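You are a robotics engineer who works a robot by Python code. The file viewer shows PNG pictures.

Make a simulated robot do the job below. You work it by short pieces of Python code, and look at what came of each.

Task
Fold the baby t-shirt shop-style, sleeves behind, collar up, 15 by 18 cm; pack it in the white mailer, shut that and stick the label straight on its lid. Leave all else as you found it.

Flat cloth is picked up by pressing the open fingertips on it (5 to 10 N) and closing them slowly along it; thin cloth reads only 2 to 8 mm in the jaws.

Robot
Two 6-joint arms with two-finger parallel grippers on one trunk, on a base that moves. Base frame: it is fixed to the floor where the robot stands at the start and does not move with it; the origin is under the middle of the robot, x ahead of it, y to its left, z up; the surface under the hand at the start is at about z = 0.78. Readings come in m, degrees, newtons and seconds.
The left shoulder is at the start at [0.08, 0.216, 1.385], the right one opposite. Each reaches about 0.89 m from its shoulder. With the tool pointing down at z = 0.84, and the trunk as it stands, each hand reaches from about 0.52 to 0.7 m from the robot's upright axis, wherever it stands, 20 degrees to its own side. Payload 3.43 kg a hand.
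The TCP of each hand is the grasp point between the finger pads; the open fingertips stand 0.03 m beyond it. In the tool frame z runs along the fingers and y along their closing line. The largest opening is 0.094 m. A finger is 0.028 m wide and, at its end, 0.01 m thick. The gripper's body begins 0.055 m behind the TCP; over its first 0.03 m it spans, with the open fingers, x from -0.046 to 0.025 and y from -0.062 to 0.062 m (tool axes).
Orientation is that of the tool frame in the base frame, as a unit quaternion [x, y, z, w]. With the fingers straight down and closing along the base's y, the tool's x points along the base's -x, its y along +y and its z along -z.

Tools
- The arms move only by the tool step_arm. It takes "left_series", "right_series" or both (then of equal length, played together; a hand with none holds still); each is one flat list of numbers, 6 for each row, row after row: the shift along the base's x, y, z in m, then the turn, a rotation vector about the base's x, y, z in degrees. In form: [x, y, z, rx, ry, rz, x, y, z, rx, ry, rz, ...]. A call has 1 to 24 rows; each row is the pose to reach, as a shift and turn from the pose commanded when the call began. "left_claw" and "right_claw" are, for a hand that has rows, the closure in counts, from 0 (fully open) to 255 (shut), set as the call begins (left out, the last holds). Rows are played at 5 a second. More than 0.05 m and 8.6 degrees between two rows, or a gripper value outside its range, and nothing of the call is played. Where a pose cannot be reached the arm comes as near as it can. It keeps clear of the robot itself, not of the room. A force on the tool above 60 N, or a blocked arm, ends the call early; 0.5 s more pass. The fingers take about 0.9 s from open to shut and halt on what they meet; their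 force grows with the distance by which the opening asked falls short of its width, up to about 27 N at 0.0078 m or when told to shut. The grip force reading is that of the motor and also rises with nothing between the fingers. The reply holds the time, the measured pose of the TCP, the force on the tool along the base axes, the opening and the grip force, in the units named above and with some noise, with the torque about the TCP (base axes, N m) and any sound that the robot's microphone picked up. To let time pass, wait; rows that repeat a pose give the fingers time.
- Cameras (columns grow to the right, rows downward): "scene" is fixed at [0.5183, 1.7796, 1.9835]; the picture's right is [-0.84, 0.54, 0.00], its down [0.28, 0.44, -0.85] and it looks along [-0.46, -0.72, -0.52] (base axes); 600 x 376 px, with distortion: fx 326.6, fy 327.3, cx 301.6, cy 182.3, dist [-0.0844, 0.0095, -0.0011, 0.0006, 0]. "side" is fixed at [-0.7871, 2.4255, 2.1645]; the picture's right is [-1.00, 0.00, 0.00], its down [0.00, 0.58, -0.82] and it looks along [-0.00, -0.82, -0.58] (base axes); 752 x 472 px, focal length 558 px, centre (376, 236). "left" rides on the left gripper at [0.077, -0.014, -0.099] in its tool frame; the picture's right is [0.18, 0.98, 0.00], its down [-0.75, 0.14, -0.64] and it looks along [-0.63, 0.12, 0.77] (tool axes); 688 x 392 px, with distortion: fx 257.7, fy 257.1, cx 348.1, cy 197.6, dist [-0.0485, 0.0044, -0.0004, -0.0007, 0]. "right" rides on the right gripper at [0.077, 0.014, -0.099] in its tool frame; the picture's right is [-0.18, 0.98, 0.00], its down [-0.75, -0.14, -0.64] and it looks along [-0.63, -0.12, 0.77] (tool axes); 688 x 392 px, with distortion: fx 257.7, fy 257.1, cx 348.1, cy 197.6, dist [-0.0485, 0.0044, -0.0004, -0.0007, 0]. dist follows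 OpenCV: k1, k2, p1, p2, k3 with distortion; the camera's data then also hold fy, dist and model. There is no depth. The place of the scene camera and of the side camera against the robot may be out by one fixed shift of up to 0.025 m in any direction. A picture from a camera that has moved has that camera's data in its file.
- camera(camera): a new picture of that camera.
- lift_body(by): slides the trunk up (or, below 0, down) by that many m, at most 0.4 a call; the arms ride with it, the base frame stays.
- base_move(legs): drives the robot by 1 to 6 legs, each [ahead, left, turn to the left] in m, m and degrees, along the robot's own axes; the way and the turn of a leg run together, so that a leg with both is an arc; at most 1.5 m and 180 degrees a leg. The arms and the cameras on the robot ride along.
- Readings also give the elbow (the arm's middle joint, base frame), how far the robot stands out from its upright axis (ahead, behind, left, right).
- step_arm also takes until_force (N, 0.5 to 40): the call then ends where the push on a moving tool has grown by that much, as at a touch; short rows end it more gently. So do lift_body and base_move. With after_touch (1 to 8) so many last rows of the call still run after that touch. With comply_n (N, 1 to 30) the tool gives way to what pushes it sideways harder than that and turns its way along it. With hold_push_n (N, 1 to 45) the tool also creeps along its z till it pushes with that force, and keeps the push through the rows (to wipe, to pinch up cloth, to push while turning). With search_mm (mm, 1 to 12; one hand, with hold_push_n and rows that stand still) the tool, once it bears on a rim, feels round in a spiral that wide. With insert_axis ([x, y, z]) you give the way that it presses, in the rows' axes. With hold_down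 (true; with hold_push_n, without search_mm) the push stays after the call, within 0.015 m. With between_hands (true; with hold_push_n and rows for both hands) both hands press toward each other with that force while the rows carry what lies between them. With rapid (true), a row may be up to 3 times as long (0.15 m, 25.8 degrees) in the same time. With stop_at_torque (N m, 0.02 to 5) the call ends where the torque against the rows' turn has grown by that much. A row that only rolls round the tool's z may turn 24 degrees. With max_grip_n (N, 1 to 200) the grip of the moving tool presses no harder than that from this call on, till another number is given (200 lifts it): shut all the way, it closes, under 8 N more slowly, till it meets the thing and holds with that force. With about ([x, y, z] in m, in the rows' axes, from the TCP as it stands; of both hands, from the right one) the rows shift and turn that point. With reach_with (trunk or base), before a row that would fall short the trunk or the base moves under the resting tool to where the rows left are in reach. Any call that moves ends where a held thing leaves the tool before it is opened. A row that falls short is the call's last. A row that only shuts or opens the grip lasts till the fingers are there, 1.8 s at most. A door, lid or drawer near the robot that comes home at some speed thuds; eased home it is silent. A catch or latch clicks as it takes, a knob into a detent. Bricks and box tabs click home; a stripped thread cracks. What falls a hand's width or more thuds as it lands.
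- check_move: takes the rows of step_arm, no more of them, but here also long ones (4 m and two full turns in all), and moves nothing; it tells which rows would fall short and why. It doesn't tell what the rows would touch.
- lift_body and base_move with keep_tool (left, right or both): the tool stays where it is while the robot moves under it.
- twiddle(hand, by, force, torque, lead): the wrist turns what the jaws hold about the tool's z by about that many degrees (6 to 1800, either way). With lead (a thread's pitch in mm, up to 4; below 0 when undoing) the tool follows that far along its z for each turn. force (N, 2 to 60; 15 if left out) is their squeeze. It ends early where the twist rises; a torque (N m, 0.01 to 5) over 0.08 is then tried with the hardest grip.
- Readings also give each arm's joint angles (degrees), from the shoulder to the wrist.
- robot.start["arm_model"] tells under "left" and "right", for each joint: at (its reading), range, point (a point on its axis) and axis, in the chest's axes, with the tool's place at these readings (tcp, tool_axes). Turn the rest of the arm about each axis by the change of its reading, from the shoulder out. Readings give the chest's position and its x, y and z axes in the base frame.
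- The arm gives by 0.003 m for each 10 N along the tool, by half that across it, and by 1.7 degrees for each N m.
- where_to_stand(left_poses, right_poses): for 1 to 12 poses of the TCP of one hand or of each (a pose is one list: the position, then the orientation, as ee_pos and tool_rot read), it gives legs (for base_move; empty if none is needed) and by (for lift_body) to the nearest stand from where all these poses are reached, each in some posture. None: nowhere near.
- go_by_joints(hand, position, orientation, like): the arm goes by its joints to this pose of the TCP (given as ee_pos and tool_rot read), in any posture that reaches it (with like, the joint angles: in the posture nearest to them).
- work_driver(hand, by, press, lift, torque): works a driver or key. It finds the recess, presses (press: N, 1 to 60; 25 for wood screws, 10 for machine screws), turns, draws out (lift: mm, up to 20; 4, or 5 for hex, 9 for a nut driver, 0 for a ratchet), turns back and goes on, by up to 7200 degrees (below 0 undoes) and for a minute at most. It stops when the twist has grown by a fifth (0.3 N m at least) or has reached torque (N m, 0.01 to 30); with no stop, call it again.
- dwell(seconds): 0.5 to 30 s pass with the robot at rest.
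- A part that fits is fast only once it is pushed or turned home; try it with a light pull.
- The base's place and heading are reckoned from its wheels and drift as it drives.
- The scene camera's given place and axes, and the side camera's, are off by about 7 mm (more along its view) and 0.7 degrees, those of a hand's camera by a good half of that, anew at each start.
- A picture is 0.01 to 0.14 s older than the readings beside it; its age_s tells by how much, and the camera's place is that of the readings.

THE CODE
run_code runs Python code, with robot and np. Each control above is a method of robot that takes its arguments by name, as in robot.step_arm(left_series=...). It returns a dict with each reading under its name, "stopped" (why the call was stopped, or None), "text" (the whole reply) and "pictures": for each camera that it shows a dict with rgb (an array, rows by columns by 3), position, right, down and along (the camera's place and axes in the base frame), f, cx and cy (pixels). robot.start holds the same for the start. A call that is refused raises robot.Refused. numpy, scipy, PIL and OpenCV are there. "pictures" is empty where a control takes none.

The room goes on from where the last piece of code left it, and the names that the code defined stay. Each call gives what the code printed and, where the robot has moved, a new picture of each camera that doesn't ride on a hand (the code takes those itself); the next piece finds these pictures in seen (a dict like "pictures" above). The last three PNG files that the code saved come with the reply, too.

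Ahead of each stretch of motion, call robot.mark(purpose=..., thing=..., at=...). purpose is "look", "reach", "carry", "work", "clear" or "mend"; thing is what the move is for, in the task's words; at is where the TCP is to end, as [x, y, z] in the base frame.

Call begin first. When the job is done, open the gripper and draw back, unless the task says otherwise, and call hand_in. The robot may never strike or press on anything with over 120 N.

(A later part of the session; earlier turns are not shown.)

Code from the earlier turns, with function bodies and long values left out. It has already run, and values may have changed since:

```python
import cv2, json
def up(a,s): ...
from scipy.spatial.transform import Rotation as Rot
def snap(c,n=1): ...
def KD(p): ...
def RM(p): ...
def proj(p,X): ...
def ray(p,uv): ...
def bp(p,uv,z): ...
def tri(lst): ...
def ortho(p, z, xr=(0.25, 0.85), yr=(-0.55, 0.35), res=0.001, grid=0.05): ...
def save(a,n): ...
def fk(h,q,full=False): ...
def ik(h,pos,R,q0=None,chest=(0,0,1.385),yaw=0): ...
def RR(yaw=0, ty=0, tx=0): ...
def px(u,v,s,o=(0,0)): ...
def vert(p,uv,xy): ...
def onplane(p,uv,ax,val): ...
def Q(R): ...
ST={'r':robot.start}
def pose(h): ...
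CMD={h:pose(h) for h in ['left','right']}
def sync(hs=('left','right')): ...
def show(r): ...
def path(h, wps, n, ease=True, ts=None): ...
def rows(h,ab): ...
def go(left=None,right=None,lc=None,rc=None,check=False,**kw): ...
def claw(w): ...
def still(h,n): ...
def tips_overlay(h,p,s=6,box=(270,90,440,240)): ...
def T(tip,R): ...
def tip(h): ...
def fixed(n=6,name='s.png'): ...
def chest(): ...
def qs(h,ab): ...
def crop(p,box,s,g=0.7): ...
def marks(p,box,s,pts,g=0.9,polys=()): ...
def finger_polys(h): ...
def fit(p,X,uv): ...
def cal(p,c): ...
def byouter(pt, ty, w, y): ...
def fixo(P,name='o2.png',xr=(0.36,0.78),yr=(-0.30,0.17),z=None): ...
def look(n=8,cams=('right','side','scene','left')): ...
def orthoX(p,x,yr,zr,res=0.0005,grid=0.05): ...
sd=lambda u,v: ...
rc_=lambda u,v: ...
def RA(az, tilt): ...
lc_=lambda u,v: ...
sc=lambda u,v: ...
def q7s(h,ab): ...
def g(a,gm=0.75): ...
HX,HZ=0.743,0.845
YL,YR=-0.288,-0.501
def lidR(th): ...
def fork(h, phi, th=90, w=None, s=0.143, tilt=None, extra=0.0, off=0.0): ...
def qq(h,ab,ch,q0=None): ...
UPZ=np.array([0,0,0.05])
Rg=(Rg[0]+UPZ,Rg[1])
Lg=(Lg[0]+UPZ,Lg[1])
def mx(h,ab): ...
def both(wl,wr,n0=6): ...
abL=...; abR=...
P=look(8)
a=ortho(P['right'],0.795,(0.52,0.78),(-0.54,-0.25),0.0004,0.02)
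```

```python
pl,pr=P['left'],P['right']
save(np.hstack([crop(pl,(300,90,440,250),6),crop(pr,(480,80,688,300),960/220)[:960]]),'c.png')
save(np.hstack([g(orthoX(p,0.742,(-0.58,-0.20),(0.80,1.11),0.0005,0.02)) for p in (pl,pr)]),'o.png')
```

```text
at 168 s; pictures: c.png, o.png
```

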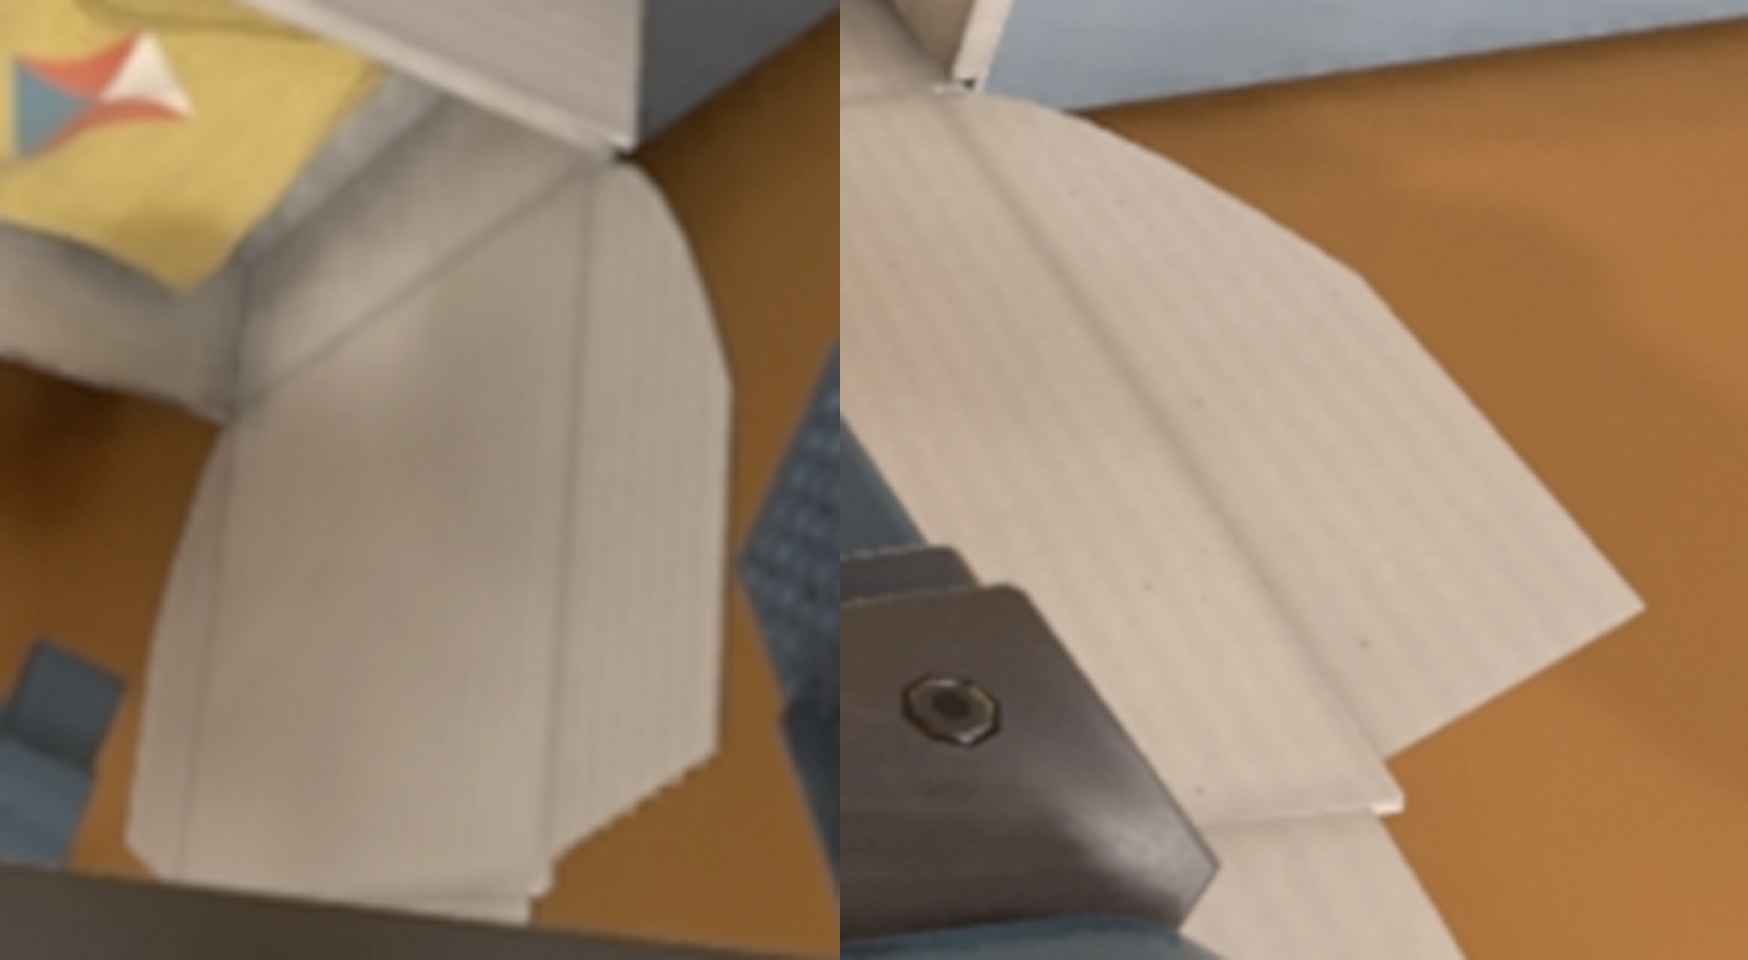

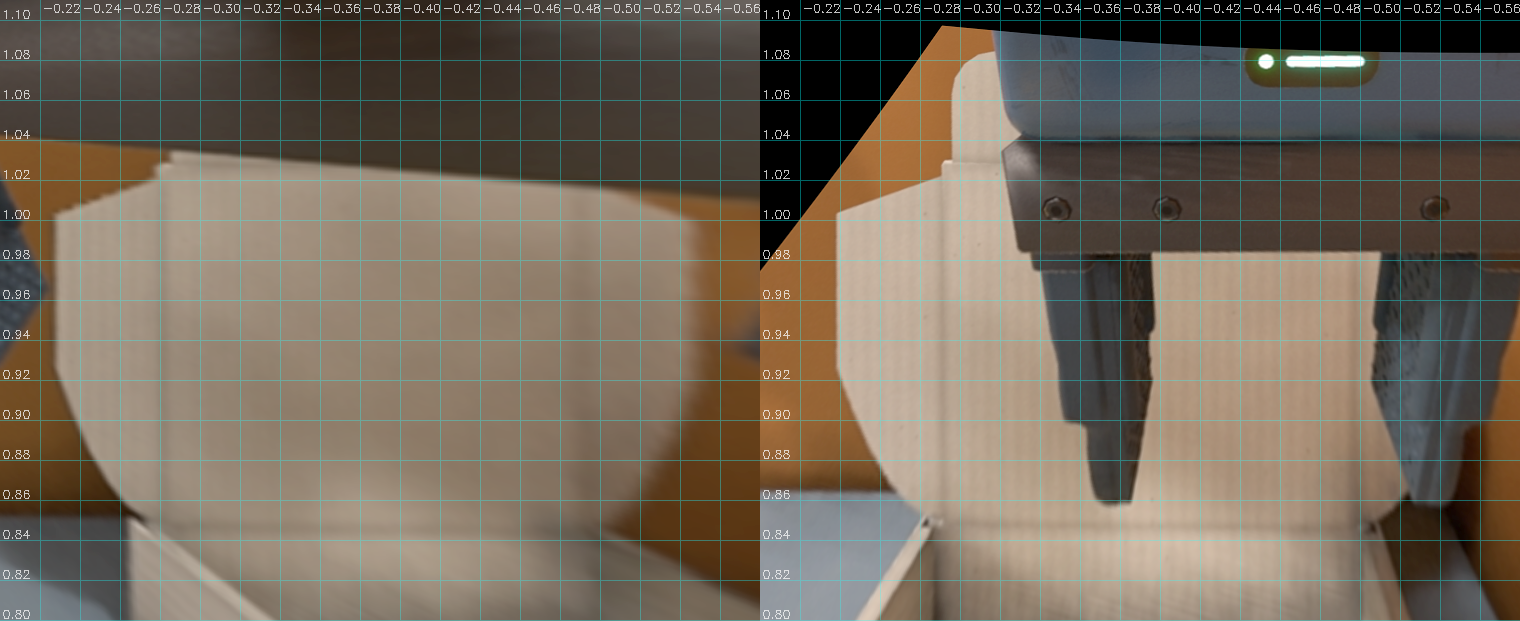

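```python
s_=960/220
for nm,a_,b_ in [('flap top',(718,750),(1645-840,607)),('flap low',(733,385),(1362-840,275)),('panel top',(550,885),(1403-840,800)),('notch',(553,860),(1383-840,760))]:
    X,e=tri([(pl,px(a_[0],a_[1],6,(300,90))),(pr,px(b_[0],b_[1],s_,(480,80)))]); print(nm,X.round(4),e)
HX=0.744; YL,YR=-0.2885,-0.4995
Rg=fork('right',0,s=0.182); Lg=fork('left',0,s=0.182)
Rg=(Rg[0]+UPZ,Rg[1]); Lg=(Lg[0]+UPZ,Lg[1])
abL,abR=both([Lg],[T([0.69,-0.49,1.045],RR(-42,-12,0)),Rg],12)
print(len(abR)); print(qq('right',abR,chest())); print(qq('left',abL,chest()))
go(left=abL,right=abR,check=True)
```

```text
flap top [ 0.7472 -0.2326  1.0012] [0.0001, 0.0001]
flap low [ 0.7468 -0.2326  0.9228] [0.0003, 0.0003]
panel top [ 0.7481 -0.2862  1.026 ] [0.0007, 0.0007]
notch [ 0.748  -0.2856  1.02  ] [0.0003, 0.0003]
15
[(89, 1, -97, -3, 0.0), (89, 1, -98, 0, 0.0), (89, 1, -100, 5, 0.0), (89, 1, -102, 10, 0.0), (89, 2, -103, 17, 0.0), (88, 2, -104, 23, 0.0), (87, 2, -105, 30, 0.0), (84, 1, -107, 38, 0.0), (81, 0, -108, 44, 0.0), (77, 0, -109, 51, 0.0), (72, 0, -109, 58, 0.0), (68, 0, -108, 63, 0.0), (63, 0, -108, 68, 0.0), (58, 0, -107, 73, 0.0), (54, 0, -106, 76, 0.0)]
[(99, 32, -96, -57, 0.0), (98, 31, -96, -57, 0.0), (96, 30, -97, -57, 0.0), (93, 29, -97, -57, 0.0), (90, 29, -97, -58, 0.0), (86, 28, -98, -58, 0.0), (82, 27, -98, -59, 0.0), (78, 26, -98, -60, 0.0), (73, 25, -98, -61, 0.0), (68, 24, -97, -62, 0.0), (63, 23, -96, -64, 0.0), (57, 22, -95, -65, 0.0), (52, 21, -94, -66, 0.0), (47, 21, -92, -67, 0.0), (42, 20, -91, -68, 0.0)]
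every row is in reach
at 168 s; pictures: scene, side
```

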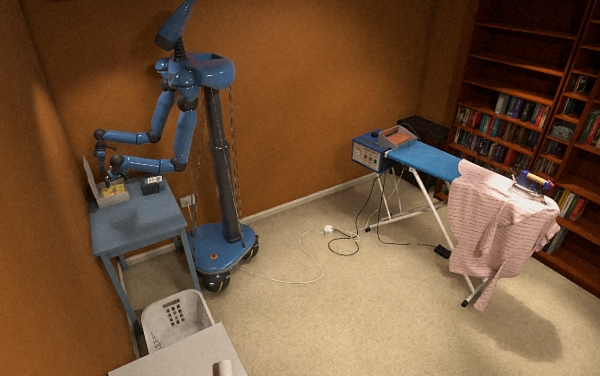

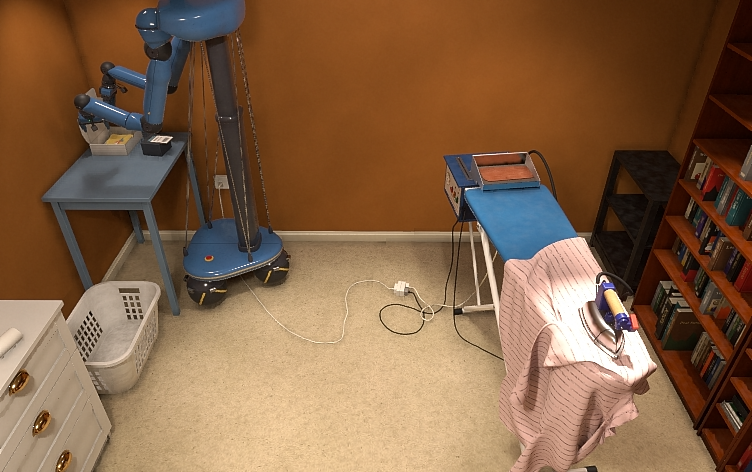

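```python
HX=0.745
Rg=fork('right',0,s=0.182); Lg=fork('left',0,s=0.182)
Rg=(Rg[0]+UPZ,Rg[1]); Lg=(Lg[0]+UPZ,Lg[1])
abL,abR=both([Lg],[T([0.688,-0.512,1.045],RR(-50,-11,0)),Rg],12)
r=go(left=abL,right=abR,lc=claw(0.024),rc=claw(0.024))
r=robot.lift_body(by=-0.05); show(r); sync()
P=look(8); C,S=fixed()
print(tip('left'),tip('right'))
```

```text
t 171.8 stopped: None chest [0.0599, -0.1702, 1.4547]
  left [ 0.7445 -0.2425  1.1017] z-axis [ 0.003 -0.372 -0.928] y-axis [ 1.    -0.001  0.003] F [-0.3, 1.5, 1.2] w 0.024 g 0.0 q [-19.4, 55.9, 0.0, 42.6, 20.6, -90.6, -69.1]
  right [ 0.7438 -0.5317  1.1051] z-axis [-0.007  0.001 -1.   ] y-axis [ 1.     0.001 -0.007] F [-1.1, 0.0, 0.1] w 0.0251 g 0.1 q [13.7, 51.5, 0.0, 54.5, 0.0, -106.4, 76.3]
  > left joints allow a turn about the tool's z of: [100.0, -240.0]
  > right joints allow a turn about the tool's z of: [90.0, -240.0]
t 173.0 stopped: None chest [0.0593, -0.17, 1.4047]
  left [ 0.7442 -0.2421  1.0526] z-axis [ 0.004 -0.374 -0.928] y-axis [1.    0.001 0.004] F [-0.1, 0.9, 1.8] w 0.024 g 0.0 q [-19.4, 55.9, 0.0, 42.6, 20.6, -90.7, -69.2]
  right [ 0.7439 -0.5314  1.0565] z-axis [-0.004  0.001 -1.   ] y-axis [ 1.     0.003 -0.004] F [0.3, 0.7, 0.4] w 0.0251 g 0.0 q [13.7, 51.6, 0.0, 54.5, 0.0, -106.4, 76.3]
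[ 0.7443 -0.2533  1.0248] [ 0.7438 -0.5314  1.0265]
at 173 s; pictures: scene, side, l.png, s.png
```

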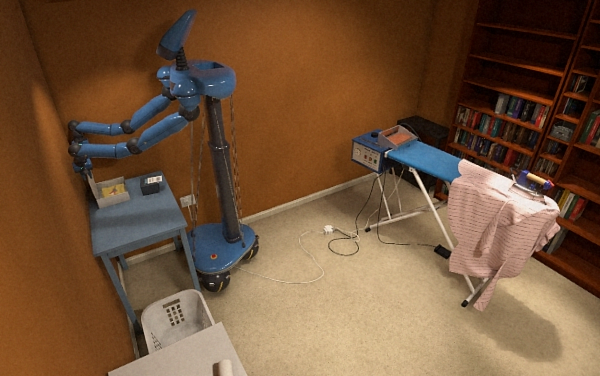

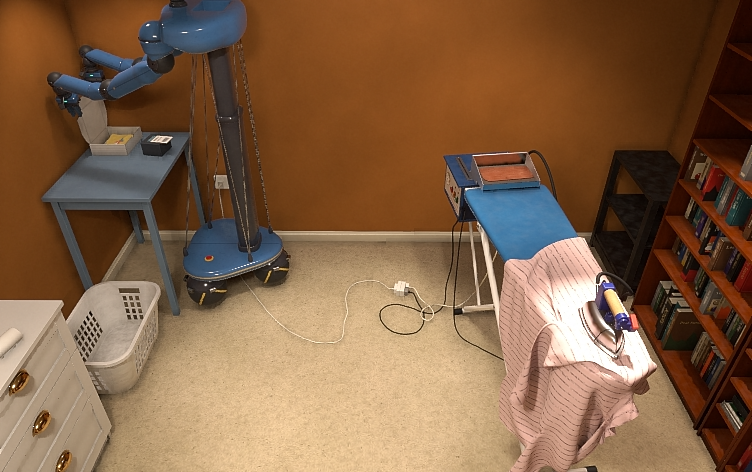

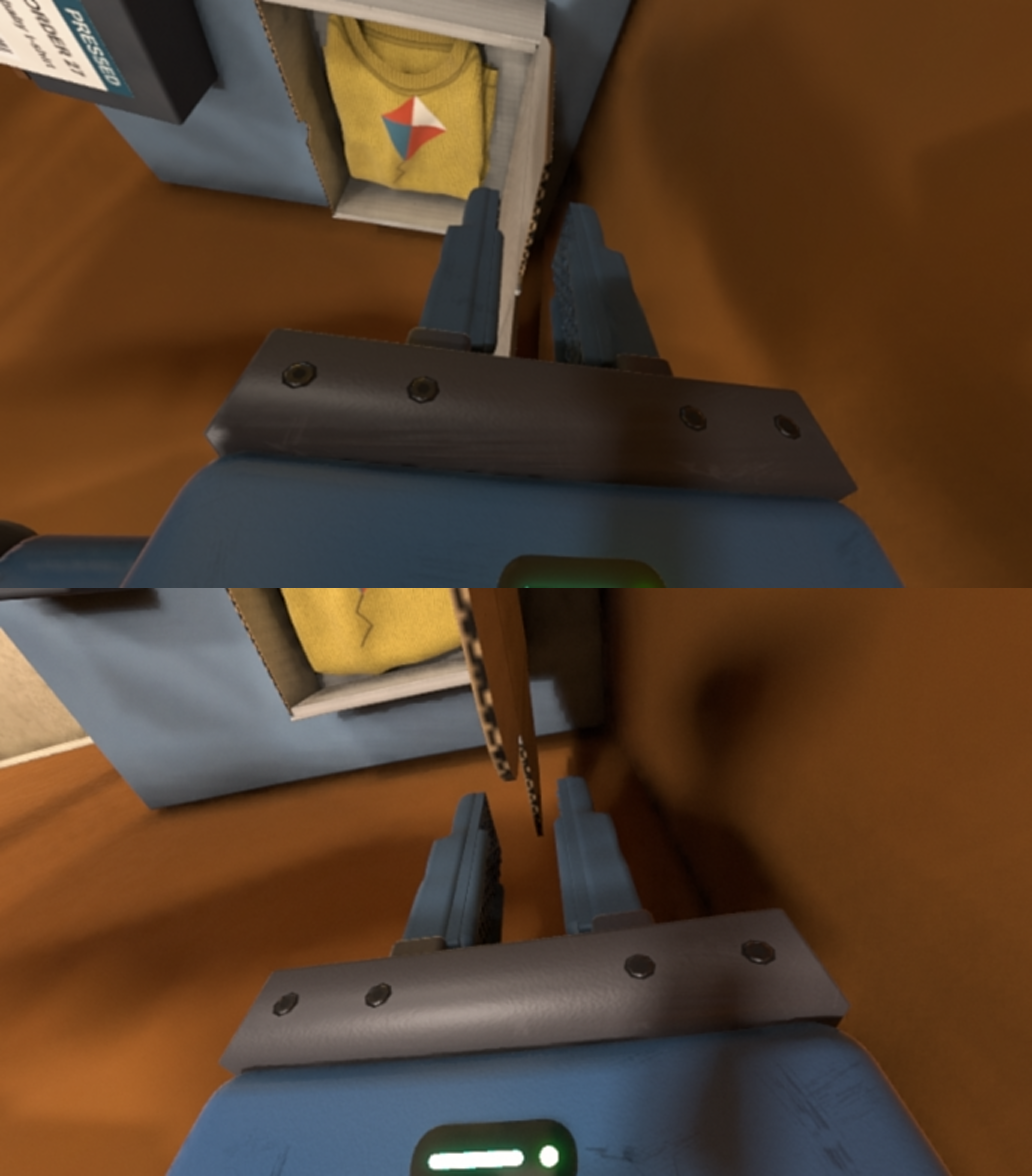

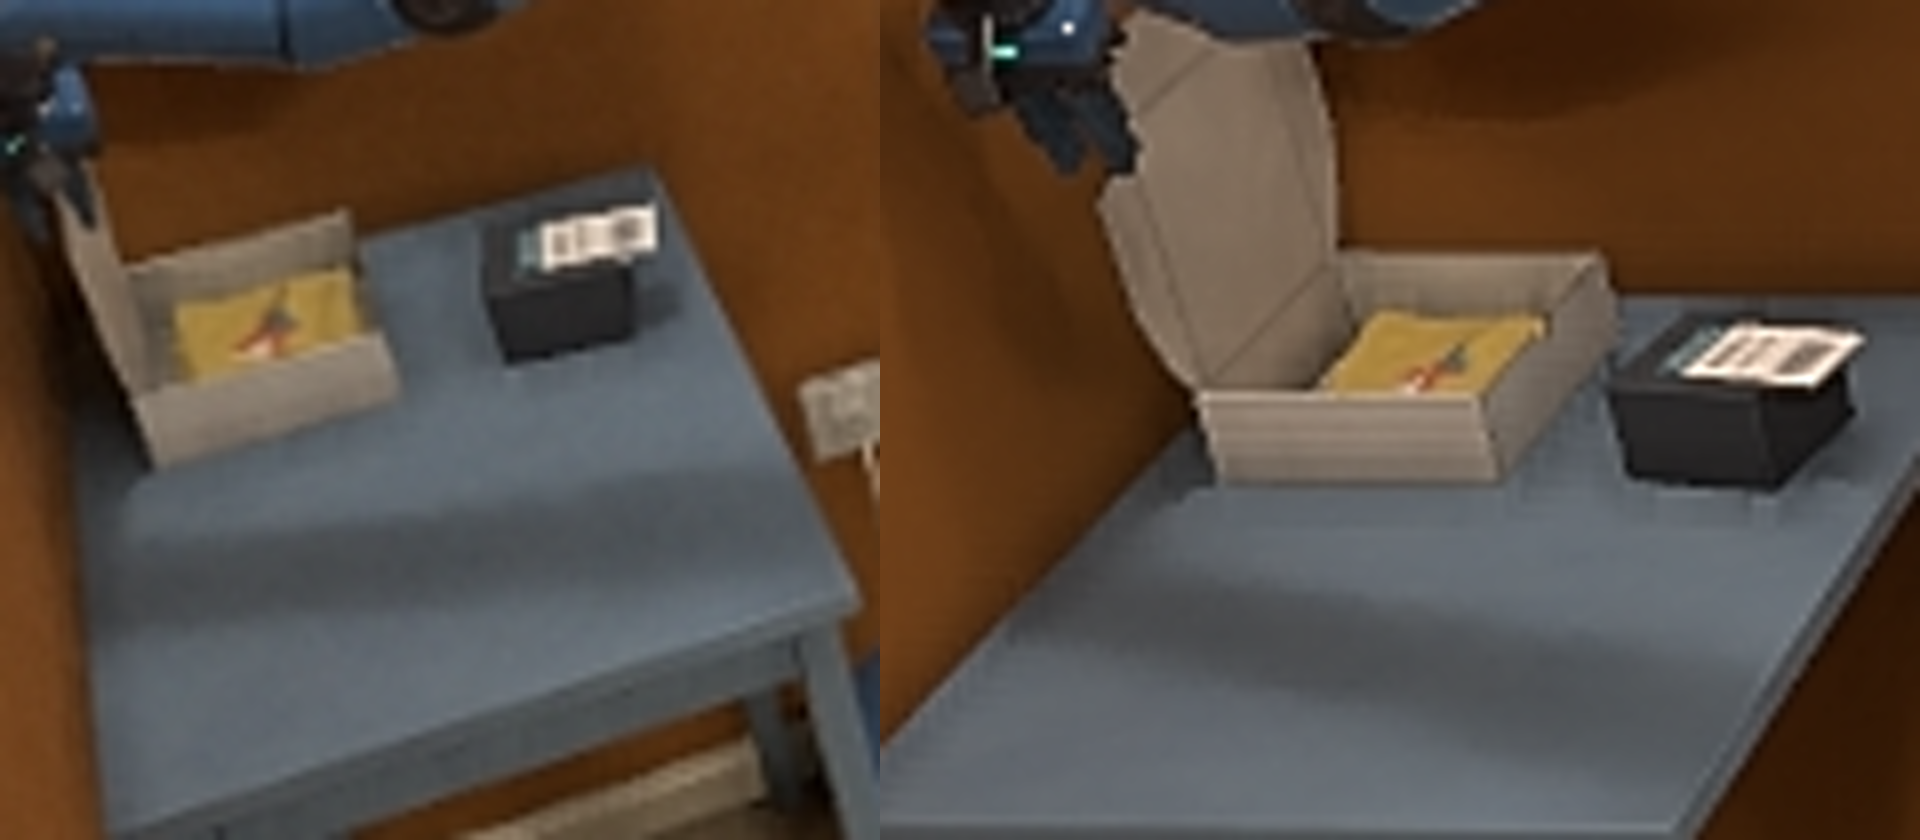

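```python
Pf=P; pl,pr=P['left'],P['right']
A=crop(pl,(290,10,400,250),4.2); B=crop(pr,(290,0,400,240),4.2)
def dr(im,p,pts,o,s,col):
    uv=proj(p,np.array(pts)); uv=(uv-np.array(o)+0.5)*s-0.5
    cv2.polylines(im,[np.round(uv).astype(np.int32)],False,col,1,cv2.LINE_AA)
A2,B2=A.copy(),B.copy()
for im,p,h,o in ((A2,pl,'left',(290,10)),(B2,pr,'right',(290,0))):
    pos,R=pose(h); w=ST['r'][h+'_grip_width']/2
    for sg in (-1,1):
        dr(im,p,[pos+R@np.array(v) for v in [(0.014,sg*w,-0.02),(0.014,sg*w,0.03),(0.014,sg*(w+0.01),0.03),(0.014,sg*(w+0.01),0.01)]],o,4.2,(0,255,0))
        dr(im,p,[pos+R@np.array(v) for v in [(0.014,sg*w,0.03),(-0.014,sg*w,0.03),(-0.014,sg*w,-0.02)]],o,4.2,(0,255,0))
dr(A2,pl,[(0.745,-0.2355,0.923),(0.745,-0.2355,1.001),(0.745,-0.2885,1.02),(0.745,-0.2885,1.027)],(290,10),4.2,(255,0,0))
dr(B2,pr,[(0.745,-0.4995,1.027),(0.745,-0.4995,1.02),(0.745,-0.5525,1.001),(0.745,-0.5525,0.923)],(290,0),4.2,(255,0,0))
save(np.hstack([A,A2,B,B2]),'c.png')
```

```text
at 173 s; pictures: c.png
```

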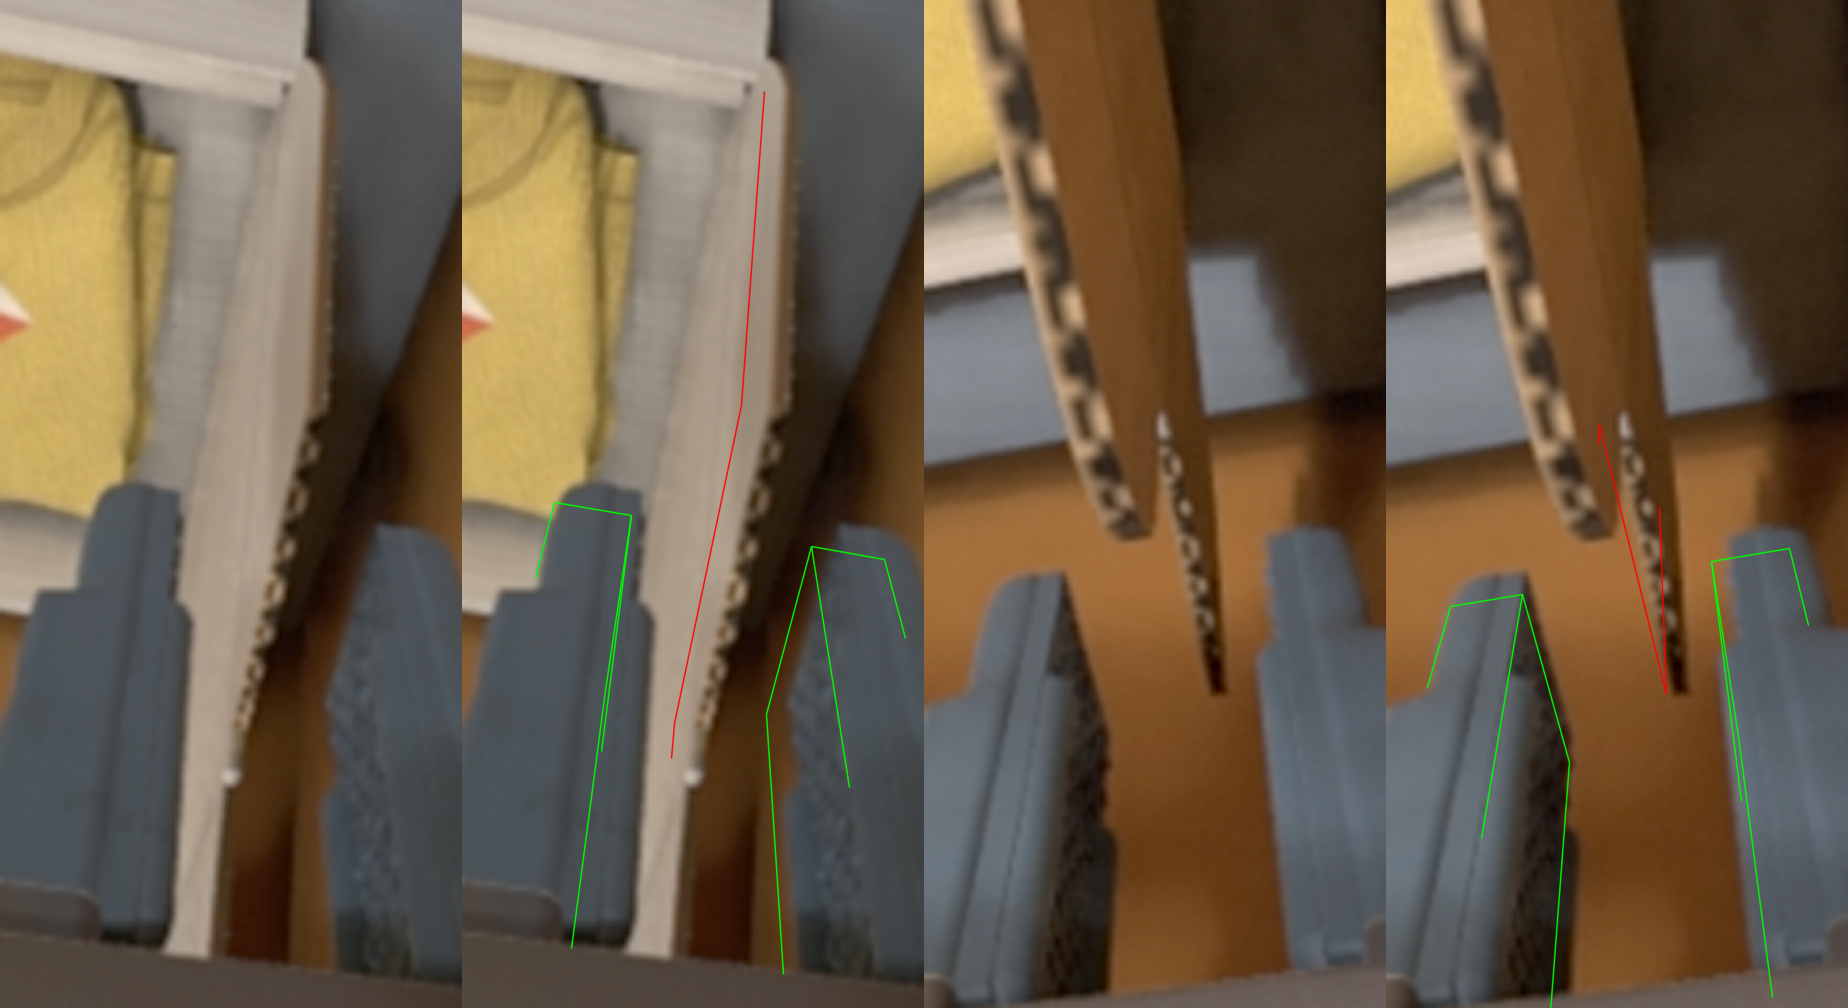

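```python
HX=0.746; YL,YR=-0.290,-0.504
GAP=0.008; TB=0.003
def forkp(h,phi,th=90,s=None):
    lead=min(10,phi*0.6+1e-6) if phi>0 else 0
    eta=phi+lead
    if h=='right': eta=min(eta,90.5)
    d=np.radians(eta-phi)
    o=(GAP/2/np.cos(d)-TB/2-0.014*abs(np.sin(d)))*(min(1,phi/15))
    if s is None: s=0.143 if h=='left' else 0.146
    return fork(h,phi,th,s=s,extra=eta-phi,off=-o,w=0.033 if h=='left' else 0.031)
robot.mark(purpose='reach',thing='side flaps of the mailer lid',at=list(forkp('right',0)[0].round(3)))
r=go(left=path('left',[forkp('left',0)],4),right=path('right',[forkp('right',0)],4))
robot.mark(purpose='work',thing='side flaps of the mailer lid (fold in)',at=list(forkp('right',95)[0].round(3)))
phis=[0,0,0,2,5,10,16,23,30,37,44,50]
abL=[forkp('left',f) for f in phis]; abR=[forkp('right',f) for f in phis]
print(mx('left',abL),mx('right',abR))
```

```text
t 174.3 stopped: None chest [0.0599, -0.1703, 1.4047]
  left [ 0.7461 -0.247   1.0154] z-axis [ 0.003 -0.372 -0.928] y-axis [ 1.    -0.001  0.003] F [-0.3, 1.6, 0.9] w 0.024 g 0.1 q [-19.7, 57.6, 0.0, 32.7, 20.7, -82.8, -71.8]
  right [ 0.746  -0.535   1.0205] z-axis [-0.004  0.001 -1.   ] y-axis [ 1.     0.003 -0.004] F [0.3, 1.3, 2.1] w 0.0251 g 0.0 q [14.0, 51.3, 0.0, 48.7, 0.0, -100.4, 76.1]
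  > left joints allow a turn about the tool's z of: [100.0, -240.0]
  > right joints allow a turn about the tool's z of: [90.0, -240.0]
(np.float64(0.005), np.float64(9.6)) (np.float64(0.004), np.float64(9.6))
at 174 s; pictures: scene, side
```

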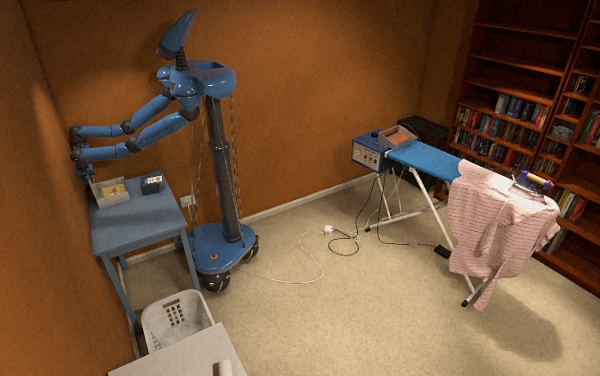

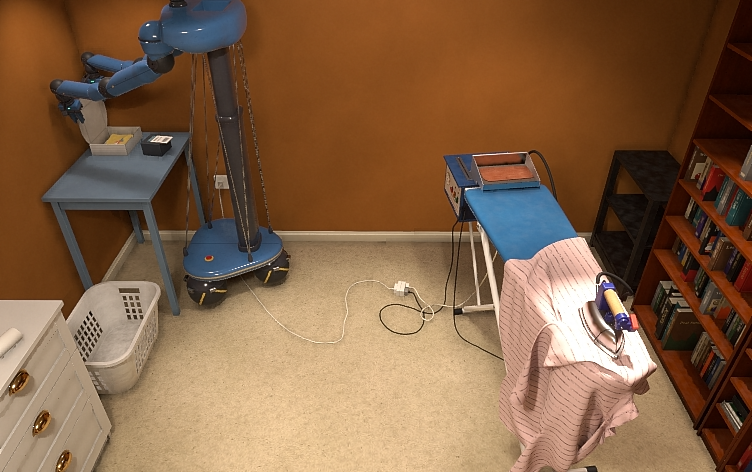

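```python
phis=[0,0,0,2,5,9,14,20,27,34,41,47,52]
abL=[forkp('left',f) for f in phis]; abR=[forkp('right',f) for f in phis]
print(mx('left',abL),mx('right',abR))
r=go(left=abL,right=abR,lc=claw(GAP),rc=claw(GAP))
P=look(8); C,S=fixed()
```

```text
(np.float64(0.005), np.float64(8.0)) (np.float64(0.004), np.float64(8.0))
t 178.4 stopped: None chest [0.0581, -0.1693, 1.4047]
  left [ 0.7091 -0.2643  1.0159] z-axis [ 0.336 -0.177 -0.925] y-axis [0.469 0.883 0.002] F [-0.6, 4.2, 1.0] w 0.0088 g 2.6 q [-28.8, 39.3, 0.0, 67.7, -0.4, -84.8, 0.7]
  right [ 0.7194 -0.5223  1.021 ] z-axis [ 0.02  -0.015 -1.   ] y-axis [ 0.484 -0.875  0.023] F [-6.7, 0.4, -0.2] w 0.0091 g 3.5 q [13.2, 43.7, 0.0, 63.2, -0.5, -105.6, 137.7]
  > left joints allow a turn about the tool's z of: [170.0, -170.0]
  > right joints allow a turn about the tool's z of: [30.0, -310.0]
at 178 s; pictures: scene, side, l.png, s.png
```

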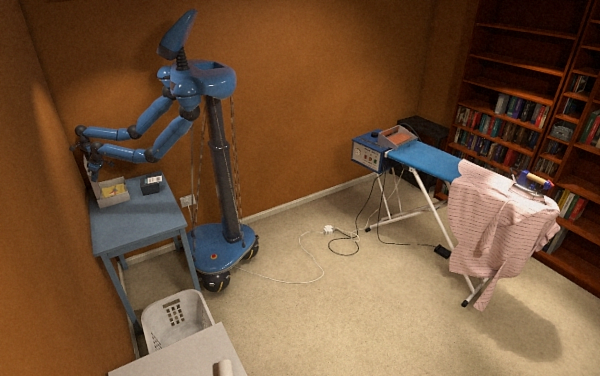

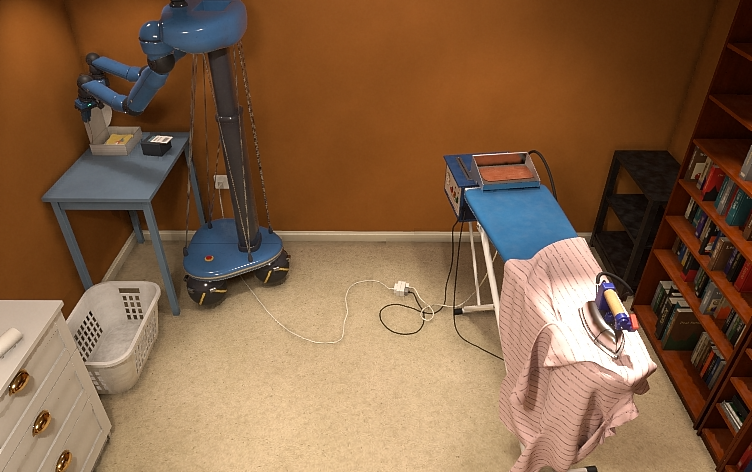

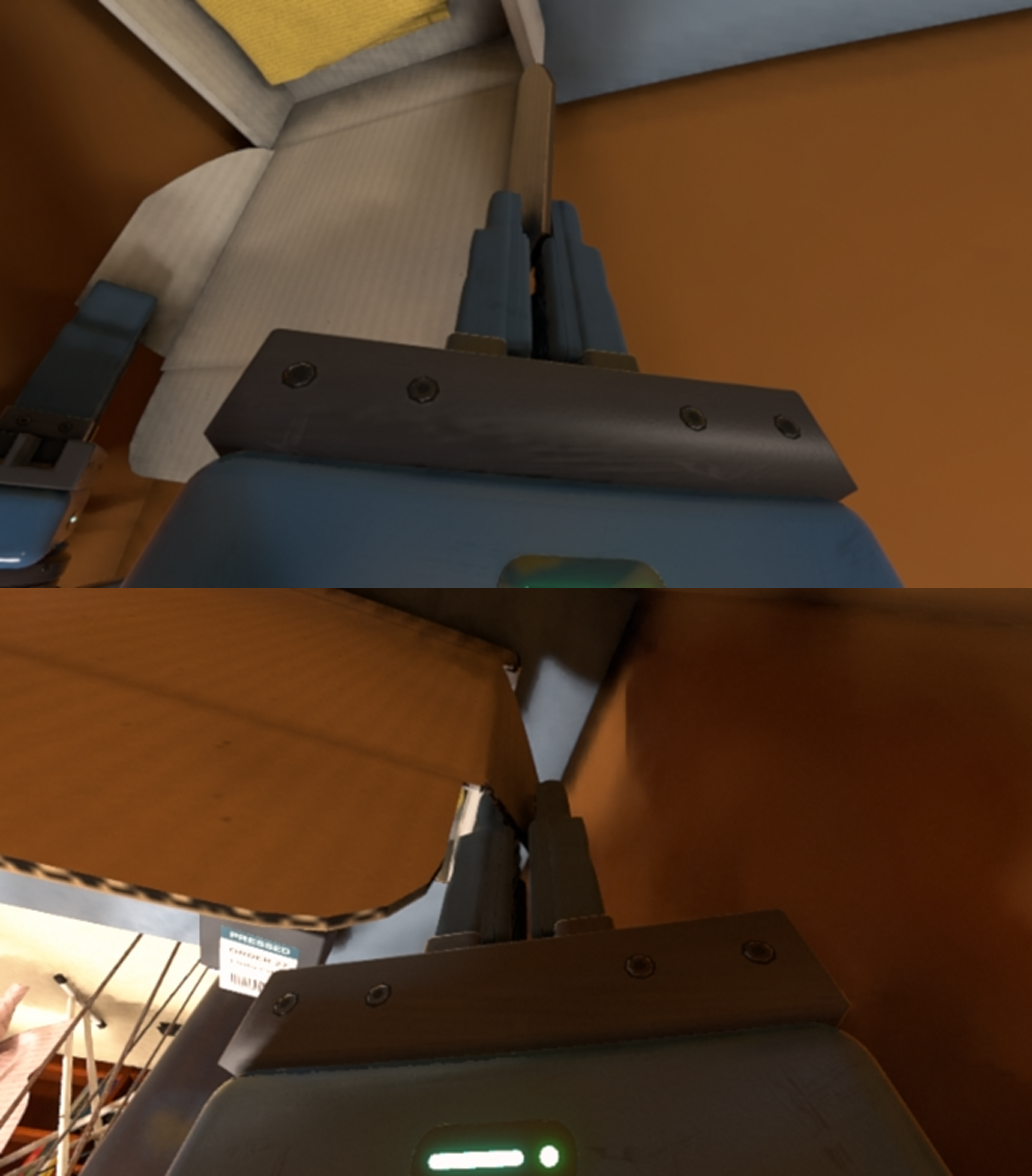

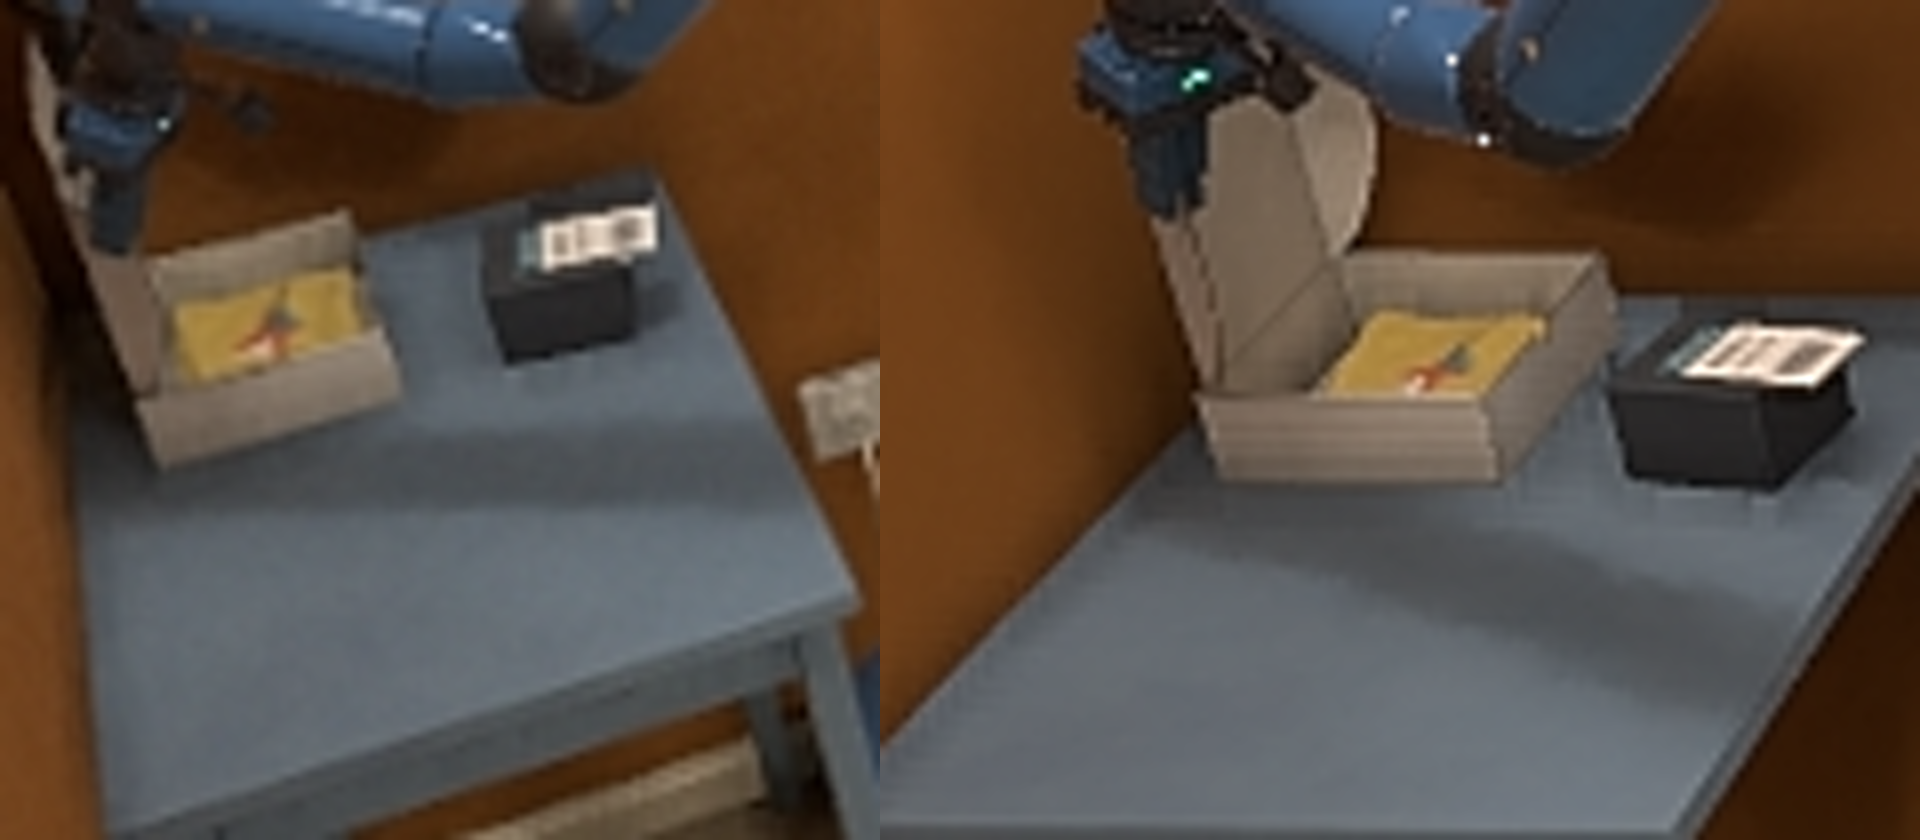

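```python
r=ST['r']; print(r['right_wrist_force'],r['right_wrist_torque'],r['left_wrist_force'],r['left_wrist_torque'])
print(CMD['right'][0],pose('right')[0]); print(CMD['left'][0],pose('left')[0])
pos,R=pose('right'); print('cam',pos+R@np.array([0.077,0.014,-0.099]))
C=snap('scene',12); S=snap('side',12)
save(np.hstack([crop(C,(55,105,135,200),10,0.55),crop(S,(45,35,140,130),10,0.55)]),'c.png')
```

```text
[-6.7, 0.4, -0.2] [-0.17, -0.96, 0.42] [-0.6, 4.2, 1.0] [0.01, 0.0, -0.1]
[ 0.7215 -0.523   1.021 ] [ 0.7194 -0.5223  1.021 ]
[ 0.71   -0.2645  1.0158] [ 0.7091 -0.2643  1.0159]
cam [ 0.7915 -0.4957  1.1211]
at 178 s; pictures: c.png
```

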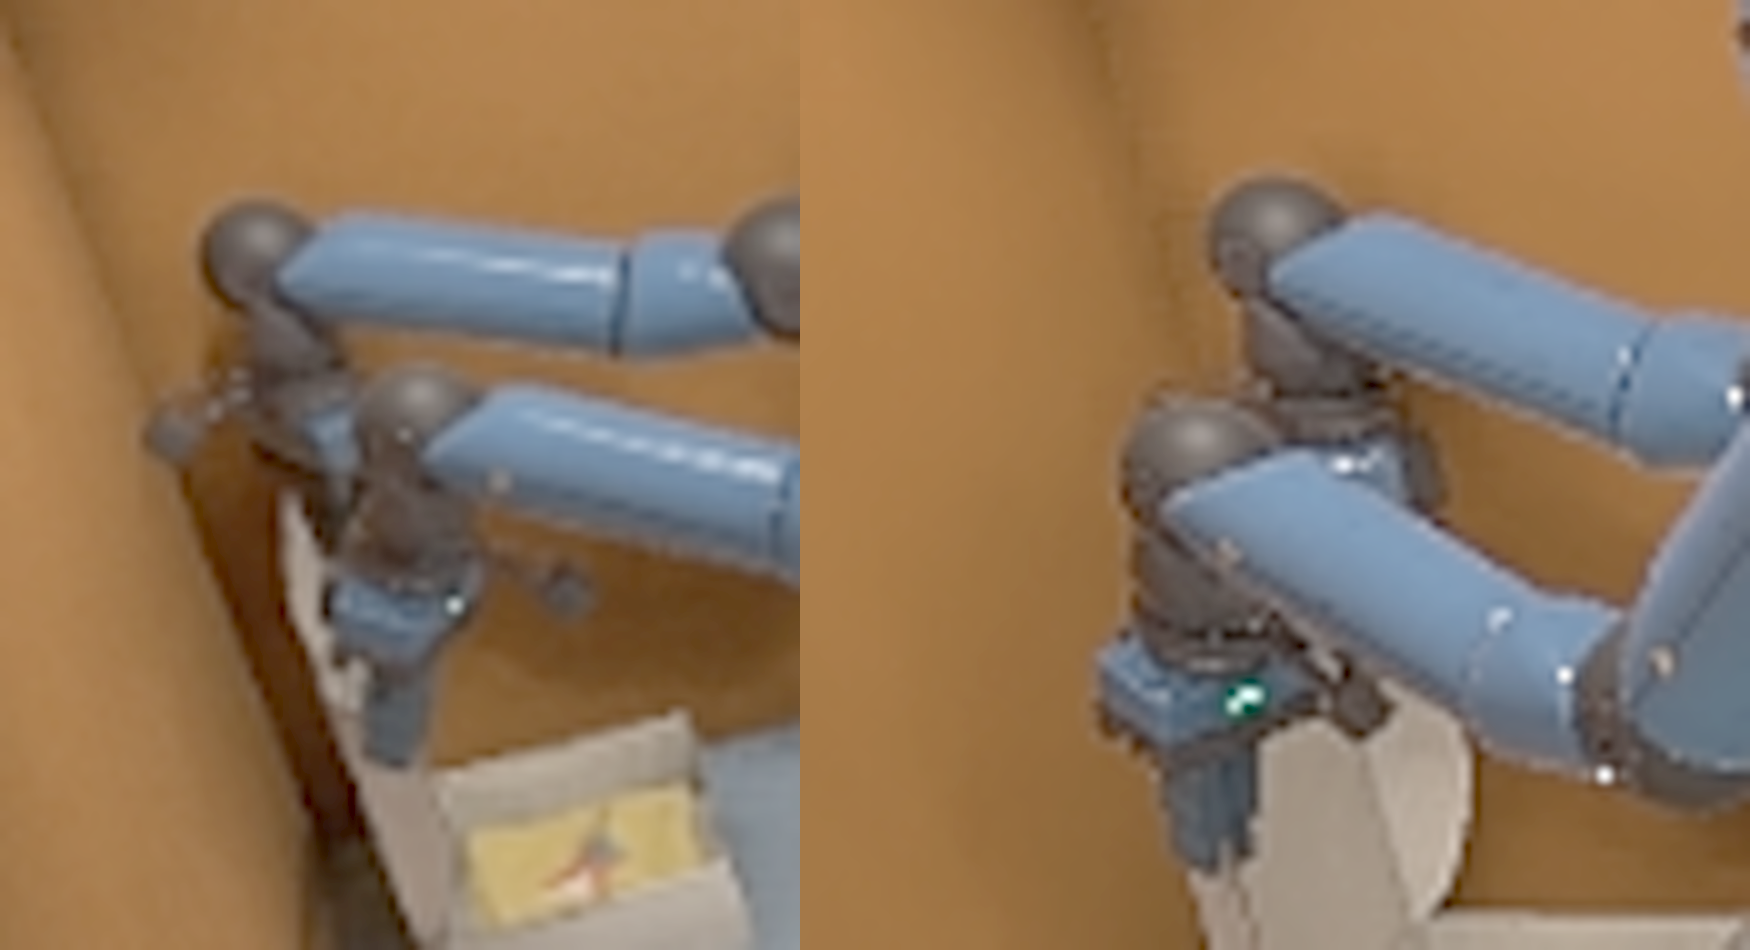

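```python
seq=[(52,88),(53,86),(57,84),(63,82.5),(70,81.5),(77,81),(84,80.5),(90,80),(94,80),(96,80)]
abL=[forkp('left',f,t) for f,t in seq]; abR=[forkp('right',f,t) for f,t in seq]
print(mx('left',abL),mx('right',abR)); print(qq('right',abR,chest())); print(qq('left',abL,chest()))
for p_,R_ in abR[::3]: print((p_+R_@np.array([0.112,0.014,-0.11])).round(3))
```

```text
(np.float64(0.008), np.float64(7.1)) (np.float64(0.008), np.float64(7.1))
[(64, 0, -105, 138, 0.0), (69, 0, -105, 139, 0.0), (73, 1, -105, 143, 0.0), (77, 1, -105, 149, 0.0), (79, 2, -105, 156, 0.0), (80, 2, -105, 164, 0.0), (82, 2, -105, 167, 0.0), (83, 2, -105, 168, 0.0), (83, 2, -105, 168, 0.0), (83, 2, -105, 168, 0.0)]
[(70, -1, -84, 0, 0.0), (73, -2, -83, 2, 0.0), (75, -6, -82, 7, 0.0), (76, -9, -81, 15, 0.0), (76, -13, -81, 23, 0.0), (75, -17, -81, 32, 0.0), (72, -20, -82, 40, 0.0), (70, -22, -83, 47, 0.0), (68, -23, -83, 52, 0.0), (67, -24, -83, 54, 0.0)]
[ 0.817 -0.483  1.134]
[ 0.791 -0.499  1.139]
[ 0.779 -0.521  1.14 ]
[ 0.776 -0.515  1.141]
at 178 s; pictures: none, as the robot has not moved
```

```python
r=go(left=abL,right=abR)
print(r['right_wrist_torque'],r['left_wrist_torque'])
P=look(8); C,S=fixed()
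```

```text
t 180.6 stopped: stopped in row 10 (right hand): the held thing left the tool; the commanded pose is now the measured one chest [0.0595, -0.1704, 1.4047]
  left [ 0.6728 -0.2957  1.0054] z-axis [ 0.521  0.092 -0.848] y-axis [-0.247  0.968 -0.046] F [-0.9, 3.0, 2.0] w 0.0085 g 1.6 q [-40.3, 35.8, 0.0, 69.3, -24.1, -83.9, 53.2]
  right [ 0.6849 -0.501   1.0128] z-axis [ 0.171  0.001 -0.985] y-axis [-0.016 -1.    -0.003] F [1.4, -3.2, 1.6] w 0.0083 g 1.2 q [12.9, 31.2, 0.0, 83.9, 2.3, -105.4, 168.9]
  > left joints allow a turn about the tool's z of: [220.0, -110.0]
  > right joints allow a turn about the tool's z of: [0.0, -340.0]
  > stopped in row 10 (right hand): the held thing left the tool; the commanded pose is now the measured one
  (sync left )
  (sync right )
[0.09, -0.07, 0.1] [-0.17, 0.01, -0.21]
at 181 s; pictures: scene, side, l.png, s.png
```

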